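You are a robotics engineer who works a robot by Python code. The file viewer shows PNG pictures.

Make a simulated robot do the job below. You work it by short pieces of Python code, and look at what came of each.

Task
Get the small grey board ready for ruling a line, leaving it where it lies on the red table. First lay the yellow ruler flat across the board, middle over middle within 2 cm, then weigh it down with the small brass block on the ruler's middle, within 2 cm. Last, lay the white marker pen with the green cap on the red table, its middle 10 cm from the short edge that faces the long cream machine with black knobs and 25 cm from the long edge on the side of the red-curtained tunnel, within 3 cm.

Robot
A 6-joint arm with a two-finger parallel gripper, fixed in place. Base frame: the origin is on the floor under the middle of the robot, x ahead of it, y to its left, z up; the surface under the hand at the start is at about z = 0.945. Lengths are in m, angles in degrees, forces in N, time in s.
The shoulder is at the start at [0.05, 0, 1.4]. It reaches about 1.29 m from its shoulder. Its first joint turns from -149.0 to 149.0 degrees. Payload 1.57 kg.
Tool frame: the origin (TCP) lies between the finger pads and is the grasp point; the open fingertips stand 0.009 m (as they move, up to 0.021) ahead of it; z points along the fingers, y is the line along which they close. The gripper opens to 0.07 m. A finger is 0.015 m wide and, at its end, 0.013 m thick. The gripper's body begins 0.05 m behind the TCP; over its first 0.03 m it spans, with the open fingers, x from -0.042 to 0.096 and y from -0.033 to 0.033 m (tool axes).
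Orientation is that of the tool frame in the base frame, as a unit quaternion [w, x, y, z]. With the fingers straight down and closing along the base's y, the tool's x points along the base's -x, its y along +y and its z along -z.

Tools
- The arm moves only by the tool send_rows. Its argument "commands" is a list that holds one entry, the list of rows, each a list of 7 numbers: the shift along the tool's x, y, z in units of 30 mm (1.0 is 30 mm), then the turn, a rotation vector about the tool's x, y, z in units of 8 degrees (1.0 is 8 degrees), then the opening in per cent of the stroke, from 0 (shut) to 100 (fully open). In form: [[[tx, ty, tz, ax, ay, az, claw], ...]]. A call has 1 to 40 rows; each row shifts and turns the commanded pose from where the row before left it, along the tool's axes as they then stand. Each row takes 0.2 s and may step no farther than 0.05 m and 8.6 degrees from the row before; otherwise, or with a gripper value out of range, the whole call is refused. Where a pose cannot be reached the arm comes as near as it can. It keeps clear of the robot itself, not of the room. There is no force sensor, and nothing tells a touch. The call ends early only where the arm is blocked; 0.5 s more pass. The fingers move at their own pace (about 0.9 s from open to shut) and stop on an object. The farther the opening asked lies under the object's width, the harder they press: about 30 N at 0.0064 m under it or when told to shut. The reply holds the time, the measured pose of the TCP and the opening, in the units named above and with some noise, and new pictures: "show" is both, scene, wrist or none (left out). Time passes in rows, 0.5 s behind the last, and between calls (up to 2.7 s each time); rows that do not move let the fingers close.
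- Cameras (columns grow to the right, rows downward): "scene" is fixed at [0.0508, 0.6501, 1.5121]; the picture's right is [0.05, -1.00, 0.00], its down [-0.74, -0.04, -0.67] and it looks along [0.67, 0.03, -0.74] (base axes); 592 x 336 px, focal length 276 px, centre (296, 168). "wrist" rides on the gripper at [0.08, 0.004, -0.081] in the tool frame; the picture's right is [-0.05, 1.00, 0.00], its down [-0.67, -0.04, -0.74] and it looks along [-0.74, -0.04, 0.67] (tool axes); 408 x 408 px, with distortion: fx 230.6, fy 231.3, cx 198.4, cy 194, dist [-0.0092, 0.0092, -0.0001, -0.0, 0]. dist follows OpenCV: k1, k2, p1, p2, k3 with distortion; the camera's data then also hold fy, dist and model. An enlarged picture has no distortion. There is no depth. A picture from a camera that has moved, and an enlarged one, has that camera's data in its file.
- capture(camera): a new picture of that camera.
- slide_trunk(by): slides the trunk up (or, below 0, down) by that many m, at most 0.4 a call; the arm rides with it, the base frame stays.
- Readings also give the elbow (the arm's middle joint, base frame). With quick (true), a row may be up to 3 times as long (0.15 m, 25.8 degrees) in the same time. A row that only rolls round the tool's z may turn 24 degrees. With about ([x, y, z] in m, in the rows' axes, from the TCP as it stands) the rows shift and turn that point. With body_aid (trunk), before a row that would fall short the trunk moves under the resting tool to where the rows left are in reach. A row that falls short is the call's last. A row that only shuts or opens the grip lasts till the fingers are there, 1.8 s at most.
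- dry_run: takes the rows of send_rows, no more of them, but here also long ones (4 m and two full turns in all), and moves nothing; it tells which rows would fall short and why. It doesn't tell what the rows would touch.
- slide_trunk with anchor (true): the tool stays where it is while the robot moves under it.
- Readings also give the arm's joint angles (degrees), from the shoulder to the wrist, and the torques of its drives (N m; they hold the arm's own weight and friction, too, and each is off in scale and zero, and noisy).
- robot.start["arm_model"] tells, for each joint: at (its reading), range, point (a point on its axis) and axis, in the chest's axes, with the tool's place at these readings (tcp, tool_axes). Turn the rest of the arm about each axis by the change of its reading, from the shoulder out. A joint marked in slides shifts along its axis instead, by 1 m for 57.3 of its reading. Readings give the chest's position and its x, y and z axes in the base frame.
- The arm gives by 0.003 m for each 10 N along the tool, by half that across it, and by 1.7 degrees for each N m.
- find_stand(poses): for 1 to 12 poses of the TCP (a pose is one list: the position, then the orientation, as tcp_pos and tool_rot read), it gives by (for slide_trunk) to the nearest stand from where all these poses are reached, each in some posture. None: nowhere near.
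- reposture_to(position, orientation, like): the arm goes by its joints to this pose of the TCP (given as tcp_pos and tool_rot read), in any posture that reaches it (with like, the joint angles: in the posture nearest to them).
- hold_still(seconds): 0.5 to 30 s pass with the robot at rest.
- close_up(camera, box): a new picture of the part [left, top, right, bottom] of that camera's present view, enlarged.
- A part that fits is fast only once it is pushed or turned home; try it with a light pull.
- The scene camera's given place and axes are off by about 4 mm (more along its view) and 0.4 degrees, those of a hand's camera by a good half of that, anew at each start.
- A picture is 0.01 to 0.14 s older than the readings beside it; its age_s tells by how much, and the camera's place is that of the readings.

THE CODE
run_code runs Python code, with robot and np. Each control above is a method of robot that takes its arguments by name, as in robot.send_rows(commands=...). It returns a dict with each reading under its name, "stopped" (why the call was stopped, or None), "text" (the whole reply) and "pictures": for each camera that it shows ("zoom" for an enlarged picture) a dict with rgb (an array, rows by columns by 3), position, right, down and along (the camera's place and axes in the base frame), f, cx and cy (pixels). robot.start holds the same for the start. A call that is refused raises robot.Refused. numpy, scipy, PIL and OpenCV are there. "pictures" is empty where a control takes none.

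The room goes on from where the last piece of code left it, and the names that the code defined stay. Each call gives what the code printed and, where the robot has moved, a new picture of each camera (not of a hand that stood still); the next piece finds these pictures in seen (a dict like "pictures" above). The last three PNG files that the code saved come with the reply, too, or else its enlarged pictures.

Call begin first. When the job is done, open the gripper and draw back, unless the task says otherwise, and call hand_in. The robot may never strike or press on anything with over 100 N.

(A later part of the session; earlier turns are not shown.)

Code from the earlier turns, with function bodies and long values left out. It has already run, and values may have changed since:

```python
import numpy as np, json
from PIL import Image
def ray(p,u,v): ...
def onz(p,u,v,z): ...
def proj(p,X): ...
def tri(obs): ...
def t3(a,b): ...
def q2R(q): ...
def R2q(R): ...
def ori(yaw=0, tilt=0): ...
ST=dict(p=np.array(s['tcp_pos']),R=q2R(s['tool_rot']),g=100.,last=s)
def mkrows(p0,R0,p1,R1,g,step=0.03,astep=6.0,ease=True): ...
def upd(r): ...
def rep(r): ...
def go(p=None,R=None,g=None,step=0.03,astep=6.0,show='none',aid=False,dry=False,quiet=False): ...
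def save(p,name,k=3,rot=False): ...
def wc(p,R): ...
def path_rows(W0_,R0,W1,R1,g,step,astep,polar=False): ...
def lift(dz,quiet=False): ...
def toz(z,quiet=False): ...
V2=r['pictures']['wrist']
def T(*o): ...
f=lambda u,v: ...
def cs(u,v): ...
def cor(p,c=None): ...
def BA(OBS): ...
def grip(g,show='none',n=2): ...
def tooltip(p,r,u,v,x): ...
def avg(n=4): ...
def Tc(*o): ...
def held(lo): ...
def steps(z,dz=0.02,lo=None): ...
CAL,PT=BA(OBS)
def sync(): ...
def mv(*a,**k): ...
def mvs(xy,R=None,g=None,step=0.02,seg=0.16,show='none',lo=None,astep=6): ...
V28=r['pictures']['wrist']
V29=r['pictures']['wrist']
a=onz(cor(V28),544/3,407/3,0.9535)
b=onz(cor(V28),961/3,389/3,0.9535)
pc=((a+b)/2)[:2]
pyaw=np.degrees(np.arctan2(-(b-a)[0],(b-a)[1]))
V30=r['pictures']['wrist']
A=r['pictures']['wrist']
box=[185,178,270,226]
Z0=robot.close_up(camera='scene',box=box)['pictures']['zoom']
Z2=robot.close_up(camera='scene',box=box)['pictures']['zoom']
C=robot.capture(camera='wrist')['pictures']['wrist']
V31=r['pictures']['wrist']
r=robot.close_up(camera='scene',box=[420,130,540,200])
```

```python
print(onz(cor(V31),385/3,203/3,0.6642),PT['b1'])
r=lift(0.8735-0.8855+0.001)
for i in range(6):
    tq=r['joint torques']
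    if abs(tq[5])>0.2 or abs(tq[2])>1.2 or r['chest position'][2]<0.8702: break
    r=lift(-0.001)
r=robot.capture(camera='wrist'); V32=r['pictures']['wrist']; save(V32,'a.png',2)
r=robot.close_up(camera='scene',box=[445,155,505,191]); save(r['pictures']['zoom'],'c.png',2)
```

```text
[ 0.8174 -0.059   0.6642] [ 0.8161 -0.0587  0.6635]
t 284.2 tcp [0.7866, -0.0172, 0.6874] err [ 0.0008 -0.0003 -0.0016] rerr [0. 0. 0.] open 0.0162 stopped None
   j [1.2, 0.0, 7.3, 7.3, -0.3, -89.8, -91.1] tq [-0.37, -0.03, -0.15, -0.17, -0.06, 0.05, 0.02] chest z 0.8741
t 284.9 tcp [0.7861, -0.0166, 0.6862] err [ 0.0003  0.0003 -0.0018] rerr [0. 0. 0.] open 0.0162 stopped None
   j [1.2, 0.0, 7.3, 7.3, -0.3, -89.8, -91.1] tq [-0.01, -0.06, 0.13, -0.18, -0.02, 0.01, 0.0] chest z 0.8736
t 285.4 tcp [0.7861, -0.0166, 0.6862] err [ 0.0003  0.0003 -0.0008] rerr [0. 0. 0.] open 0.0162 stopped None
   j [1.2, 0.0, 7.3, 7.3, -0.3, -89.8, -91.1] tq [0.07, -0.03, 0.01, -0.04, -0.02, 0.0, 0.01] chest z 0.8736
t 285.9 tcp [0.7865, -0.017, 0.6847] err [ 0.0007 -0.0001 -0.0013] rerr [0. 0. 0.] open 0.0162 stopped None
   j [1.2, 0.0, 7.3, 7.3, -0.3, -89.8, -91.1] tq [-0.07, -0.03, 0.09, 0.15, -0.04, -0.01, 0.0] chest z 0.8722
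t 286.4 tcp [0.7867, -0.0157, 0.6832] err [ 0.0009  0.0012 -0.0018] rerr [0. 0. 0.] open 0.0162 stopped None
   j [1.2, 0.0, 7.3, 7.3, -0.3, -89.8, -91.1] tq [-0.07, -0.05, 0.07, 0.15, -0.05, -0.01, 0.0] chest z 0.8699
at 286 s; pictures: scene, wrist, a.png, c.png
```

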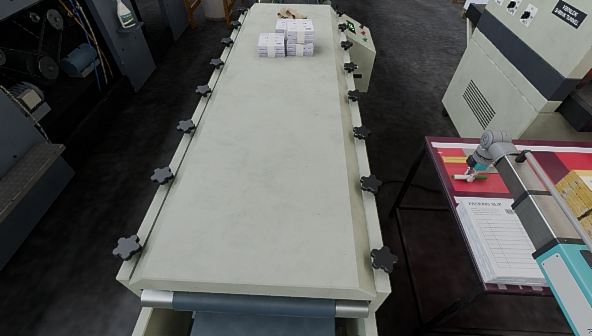

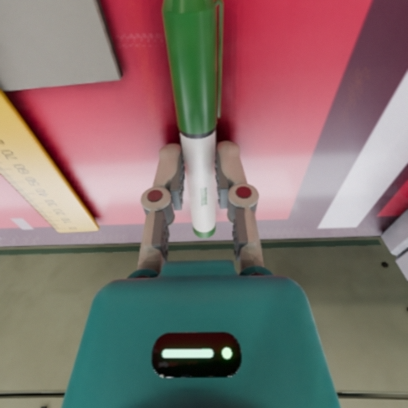

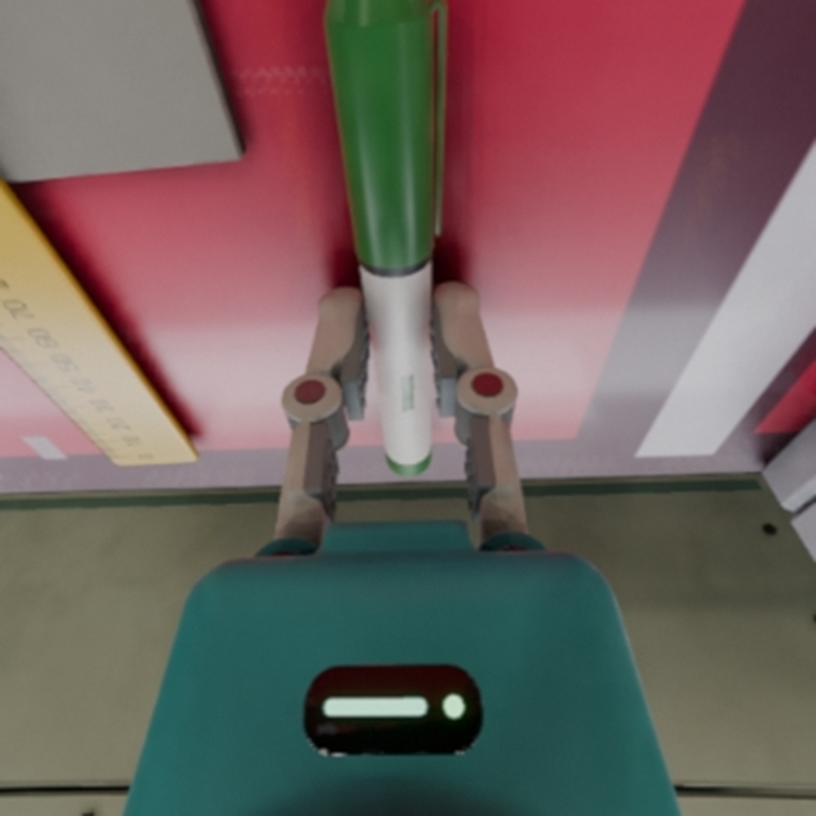

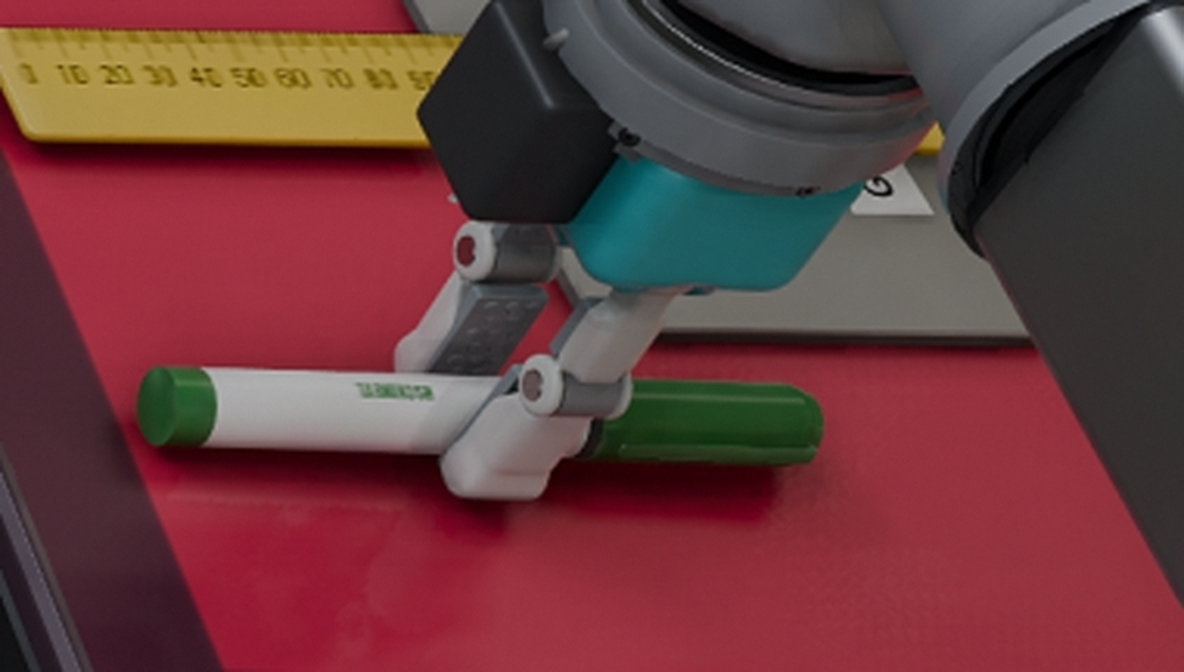

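```python
grip(31,n=3)
rep(upd(robot.hold_still(seconds=1.5)))
A=robot.capture(camera='wrist')['pictures']['wrist']
grip(50,n=3)
rep(upd(robot.hold_still(seconds=2)))
B=robot.capture(camera='wrist')['pictures']['wrist']
toz(0.72); toz(0.82)
r=grip(100,'wrist'); V33=r['pictures']['wrist']; save(V33,'a.png')
Image.fromarray(np.hstack([z['rgb'][:280,120:290] for z in (A,B)])).resize((340*3,840),Image.LANCZOS).save('b.png')
```

```text
t 287.4 tcp [0.7868, -0.0156, 0.6834] err [ 0.001   0.0013 -0.0016] rerr [0. 0. 0.] open 0.0218 stopped None
   j [1.2, 0.0, 7.4, 7.3, -0.3, -89.8, -91.1] tq [0.02, -0.02, -0.42, 0.04, -0.03, 0.02, 0.0] chest z 0.87
t 288.9 tcp [0.7868, -0.0157, 0.6834] err [ 0.001   0.0012 -0.0016] rerr [0. 0. 0.] open 0.0218 stopped None
   j [1.2, 0.0, 7.4, 7.3, -0.3, -89.8, -91.1] tq [0.08, -0.03, 0.13, 0.0, -0.03, 0.01, -0.01] chest z 0.87
t 290.3 tcp [0.7869, -0.0156, 0.6834] err [ 0.0011  0.0013 -0.0016] rerr [0. 0. 0.] open 0.0344 stopped None
   j [1.2, 0.0, 7.4, 7.3, -0.3, -89.8, -91.1] tq [-0.19, -0.04, -0.03, 0.02, -0.02, 0.0, 0.0] chest z 0.87
t 292.3 tcp [0.7868, -0.0156, 0.6834] err [ 0.001   0.0013 -0.0016] rerr [0. 0. 0.] open 0.0344 stopped None
   j [1.2, 0.0, 7.4, 7.3, -0.3, -89.8, -91.1] tq [0.04, -0.03, 0.28, 0.02, -0.04, 0.03, 0.0] chest z 0.87
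t 293.4 tcp [0.7868, -0.0171, 0.7207] err [ 0.001  -0.0002  0.0007] rerr [0. 0. 0.] open 0.0344 stopped None
   j [1.3, 0.0, 7.4, 7.3, -0.3, -89.8, -91.2] tq [0.23, -0.03, -0.24, 0.15, -0.01, 0.0, -0.02] chest z 0.9058
t 295.0 tcp [0.7863, -0.0171, 0.8181] err [ 0.0005 -0.0002 -0.0019] rerr [0. 0. 0.] open 0.0344 stopped None
   j [1.3, 0.0, 7.4, 7.3, -0.3, -89.8, -91.2] tq [0.03, -0.01, -0.14, 0.25, -0.02, -0.01, 0.0] chest z 1.0045
t 296.2 tcp [0.7865, -0.0168, 0.8196] err [ 0.0007  0.0001 -0.0004] rerr [0. 0. 0.] open 0.0695 stopped None
   j [1.3, 0.0, 7.4, 7.3, -0.3, -89.8, -91.2] tq [-0.13, -0.02, -0.29, 0.05, -0.01, 0.01, 0.0] chest z 1.0058
at 296 s; pictures: scene, wrist, a.png, b.png
```

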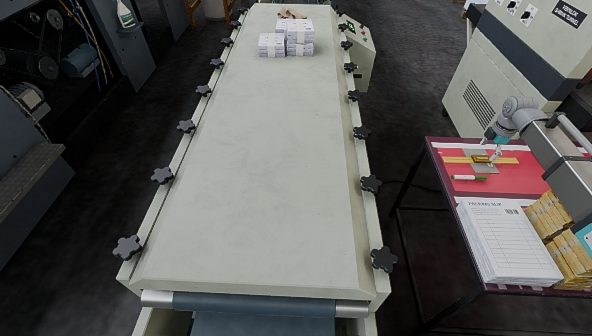

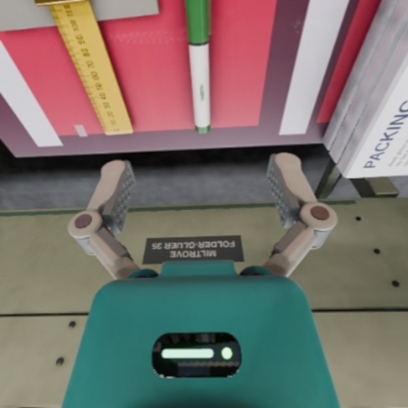

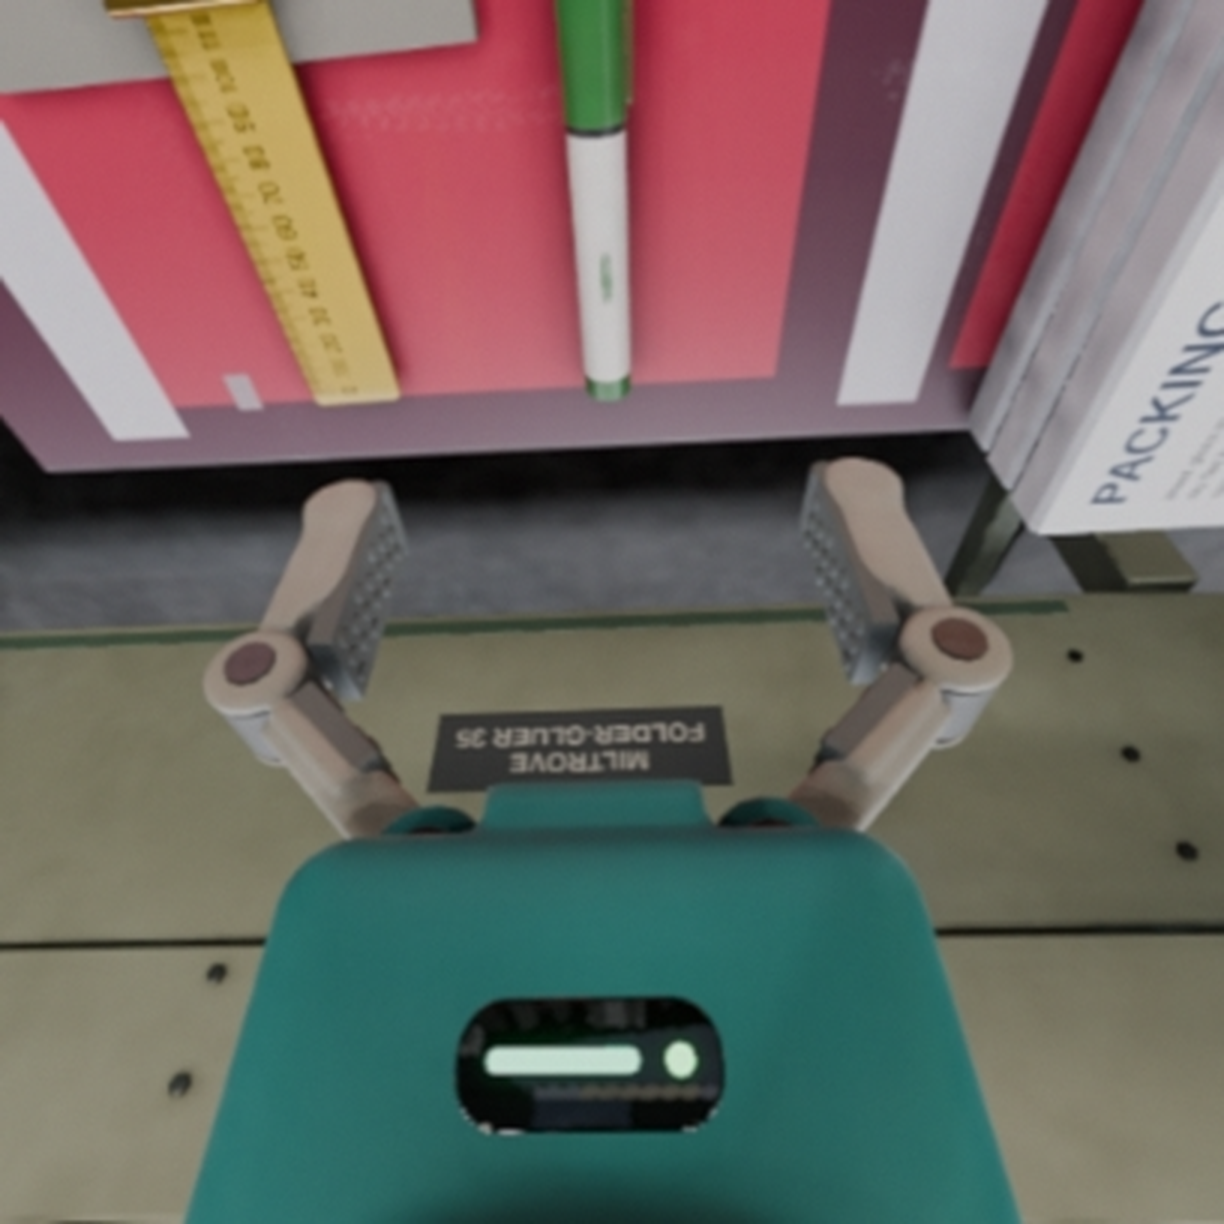

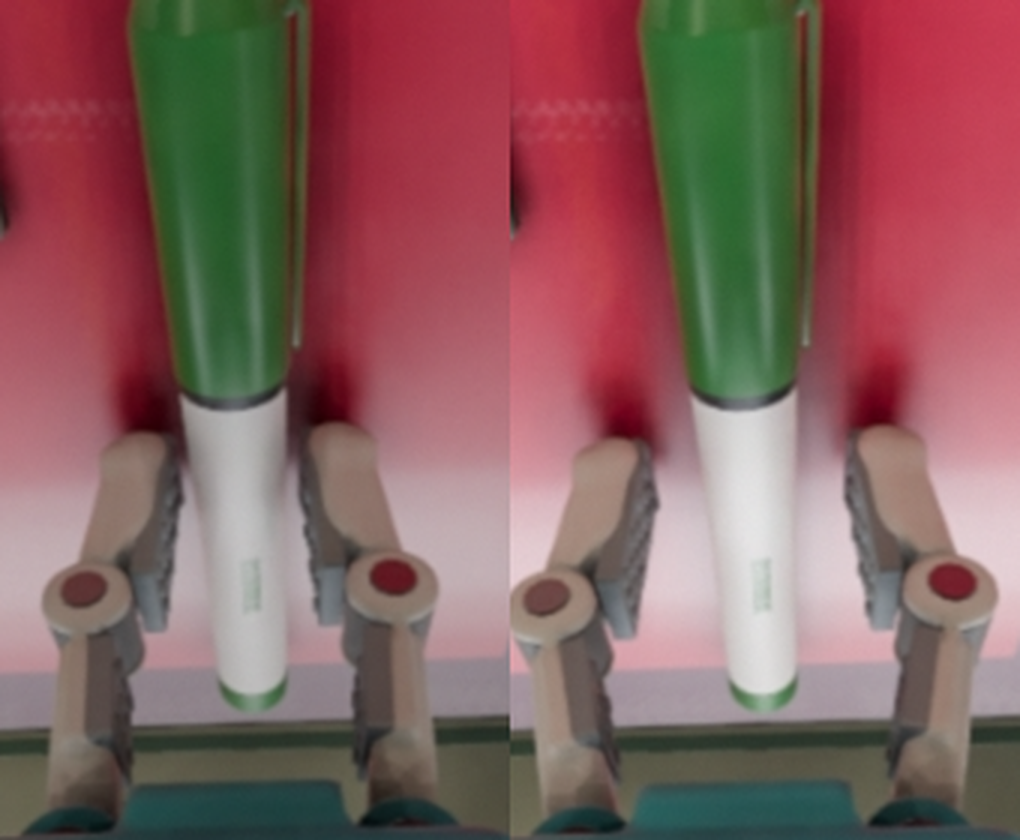

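```python
toz(0.95)
r=mvs([0.82,-0.07],ori(0,20),step=0.02,show='wrist'); V34=r['pictures']['wrist']; save(V34,'a.png')
toz(1.22)
r=mvs([0.62,0.05],ori(0,22),step=0.02,show='wrist'); V35=r['pictures']['wrist']
Image.fromarray(np.hstack([V2['rgb'],V35['rgb']])).resize((1632,816),Image.LANCZOS).save('b.png')
r=robot.close_up(camera='scene',box=[415,125,592,300]); save(r['pictures']['zoom'],'c.png',2)
```

```text
t 298.0 tcp [0.785, -0.0173, 0.9505] err [-0.0008 -0.0004  0.0005] rerr [0. 0. 0.] open 0.0695 stopped None
   j [1.3, 0.0, 7.4, 7.3, -0.3, -89.8, -91.1] tq [-0.03, 0.01, 0.45, 0.3, -0.02, 0.0, 0.0] chest z 1.1358
t 302.1 tcp [0.8211, -0.0706, 0.9598] err [ 0.0011 -0.0006 -0.0014] rerr [-0.11 -0.08  0.02] open 0.0695 stopped None
   j [4.8, 0.0, 10.2, 10.2, -1.8, -109.8, -5.1] tq [-0.12, -0.03, -0.24, -0.22, 0.06, -0.38, 0.03] chest z 1.1354
t 305.5 tcp [0.8229, -0.0694, 1.2184] err [ 0.0029  0.0006 -0.0016] rerr [-0.11 -0.08  0.02] open 0.0695 stopped None
   j [4.8, 0.0, 10.3, 10.2, -1.8, -109.8, -5.1] tq [-0.24, -0.04, 0.25, 0.23, -0.04, -0.56, 0.0] chest z 1.3944
t 309.3 tcp [0.6219, 0.0486, 1.2227] err [ 0.0019 -0.0014  0.0004] rerr [0.04 0.15 0.23] open 0.0695 stopped None
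   j [-4.4, 0.0, 4.7, 4.7, 1.8, -112.1, 4.5] tq [0.05, -0.01, 0.22, 0.21, 0.12, -0.6, 0.02] chest z 1.3938
at 309 s; pictures: scene, wrist, a.png, b.png, c.png
```

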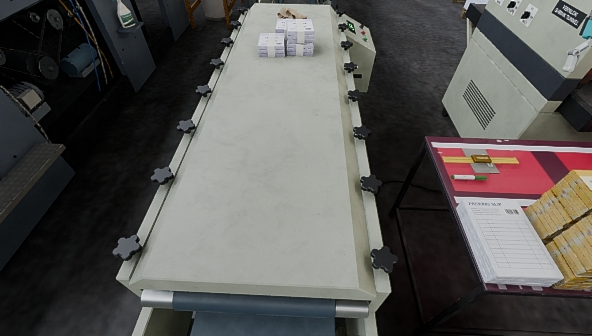

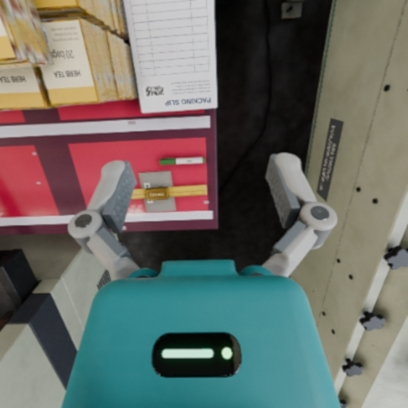

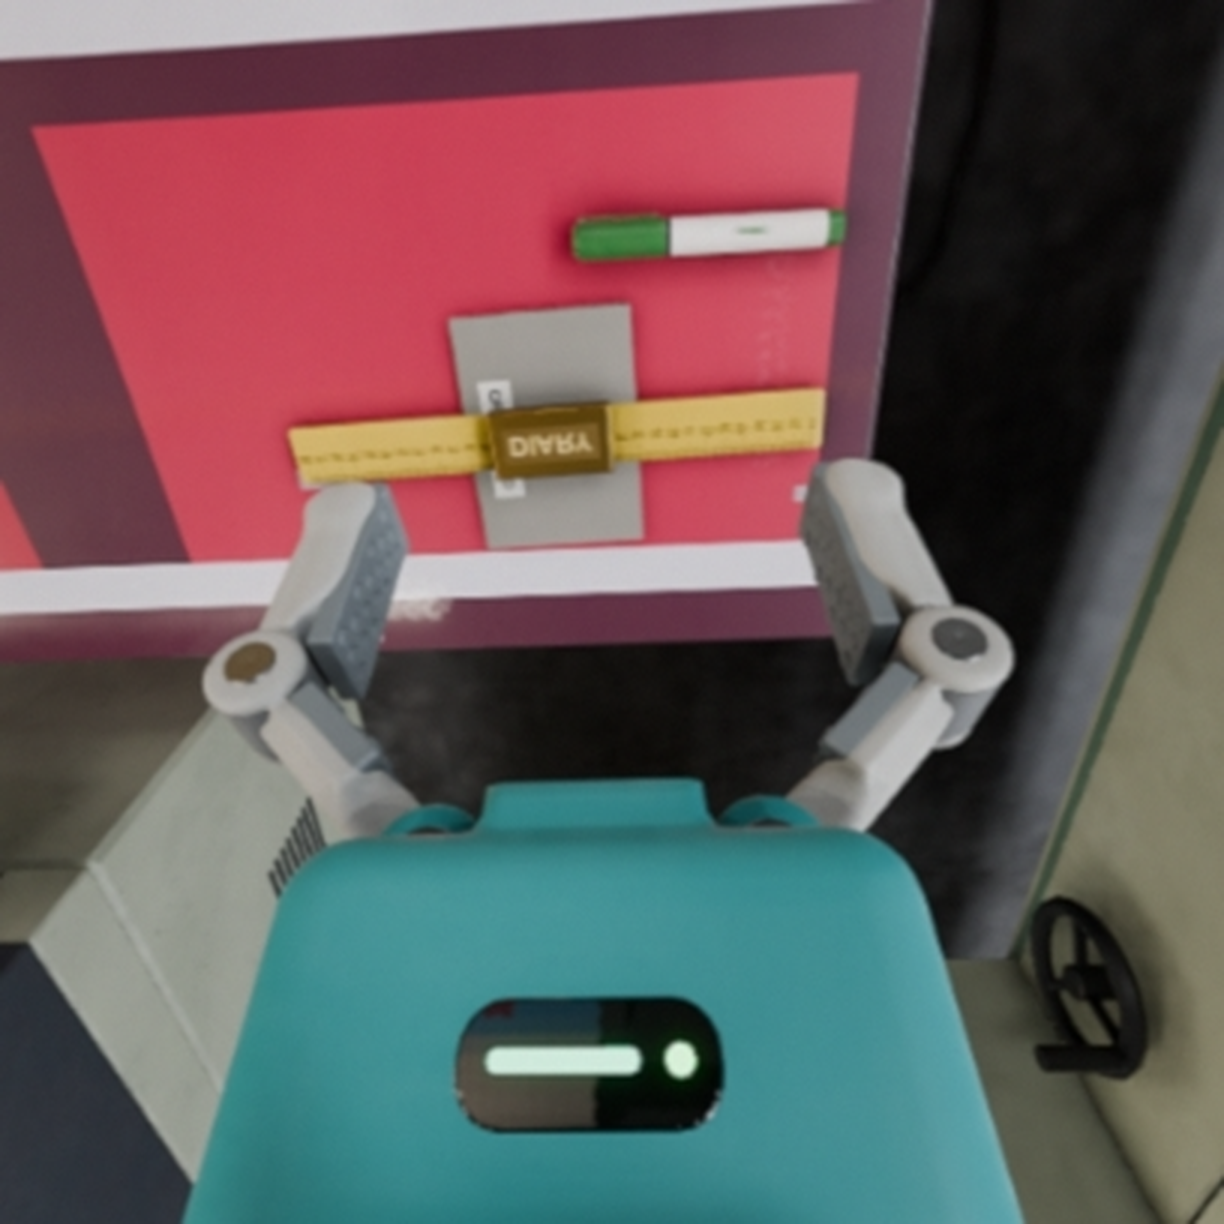

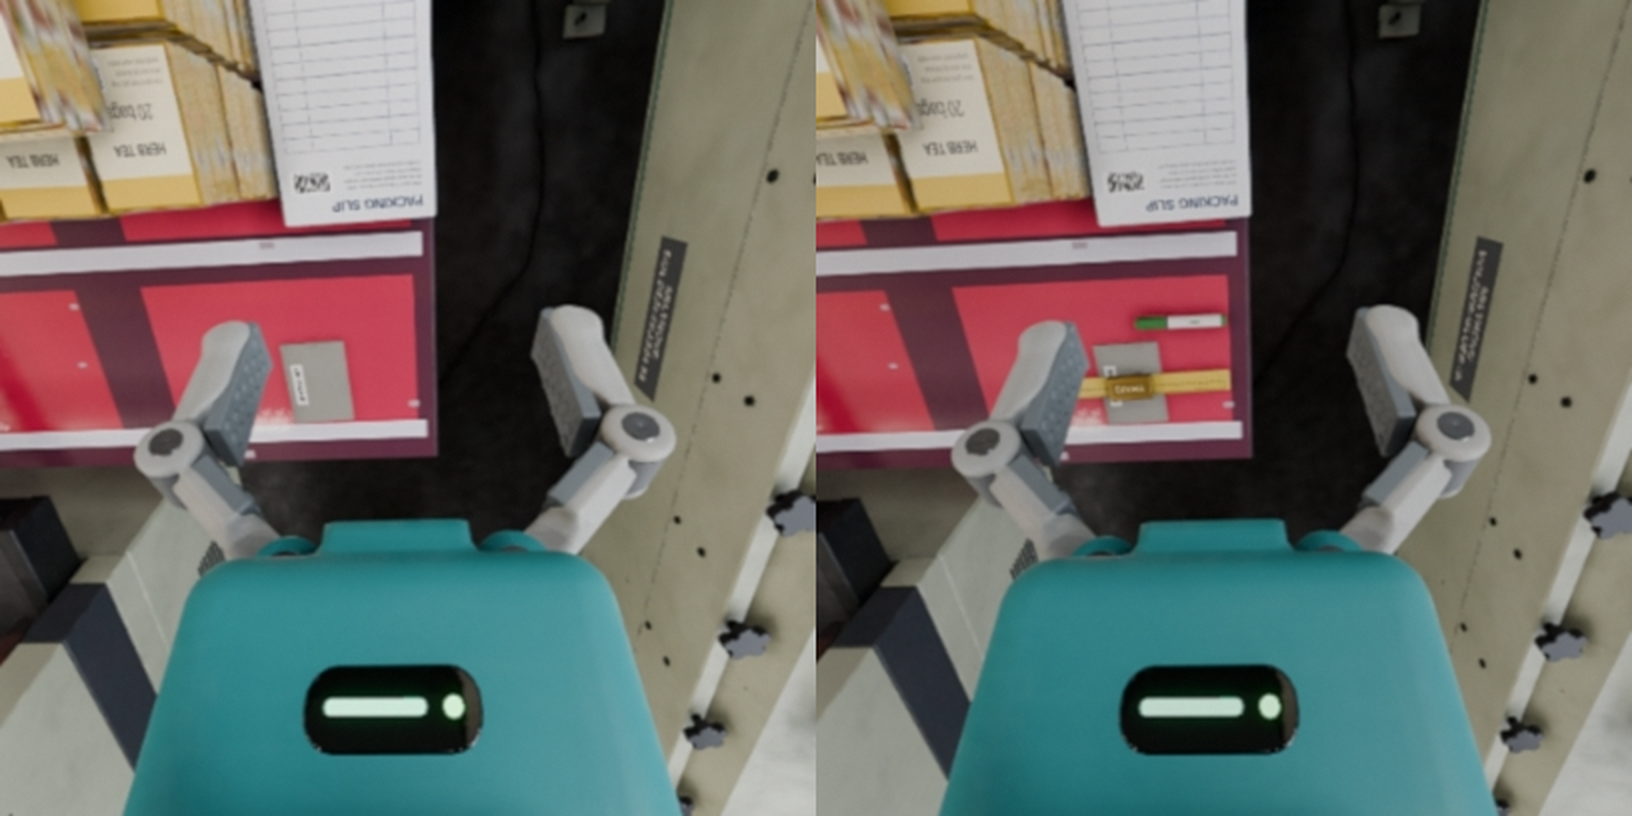

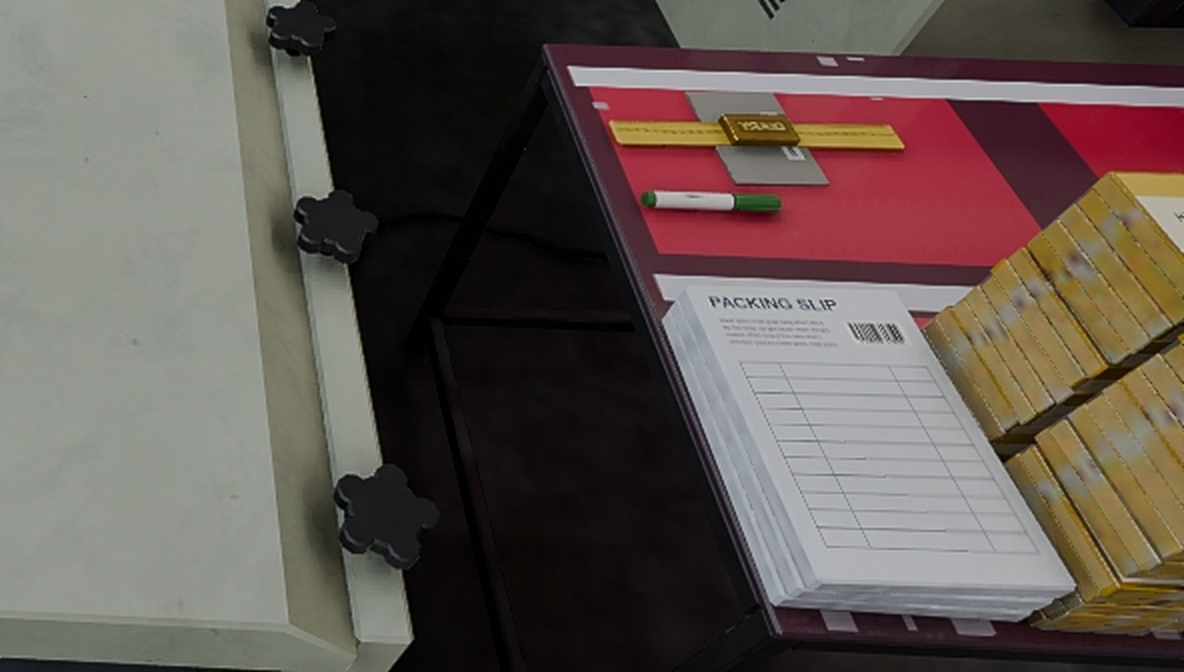

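```python
p=cor(V34); P=lambda L_,z:np.mean([onz(p,u/3,v/3,z) for u,v in L_],axis=0)[:2]
bd=P([(449,319),(630,304),(643,538),(489,548)],0.6642)
ru=P([(289,430),(823,388),(822,446),(302,484)],0.6672)
bl=P([(490,413),(610,405),(611,471),(497,478)],0.6785)
pe=P([(573,240),(845,226)],0.670)
fx=P([(420,650),(810,637)],0.661)[0]; sy=P([(906,228),(876,430)],0.661)[1]
print('board',bd,'ruler-board',ru-bd,'block-ruler',bl-ru)
print('pen',pe,'from short edge',sy-pe[1],'from tunnel-side edge',fx-pe[0])
```

```text
board [ 0.8876 -0.1061] ruler-board [-0.  0.] block-ruler [-0.0006  0.0003]
pen [ 0.7846 -0.0184] from short edge 0.10219717665039289 from tunnel-side edge 0.25150395779041923
at 309 s; pictures: none, as the robot has not moved
```

Request:
hand_in()

```text
Handed in.
```

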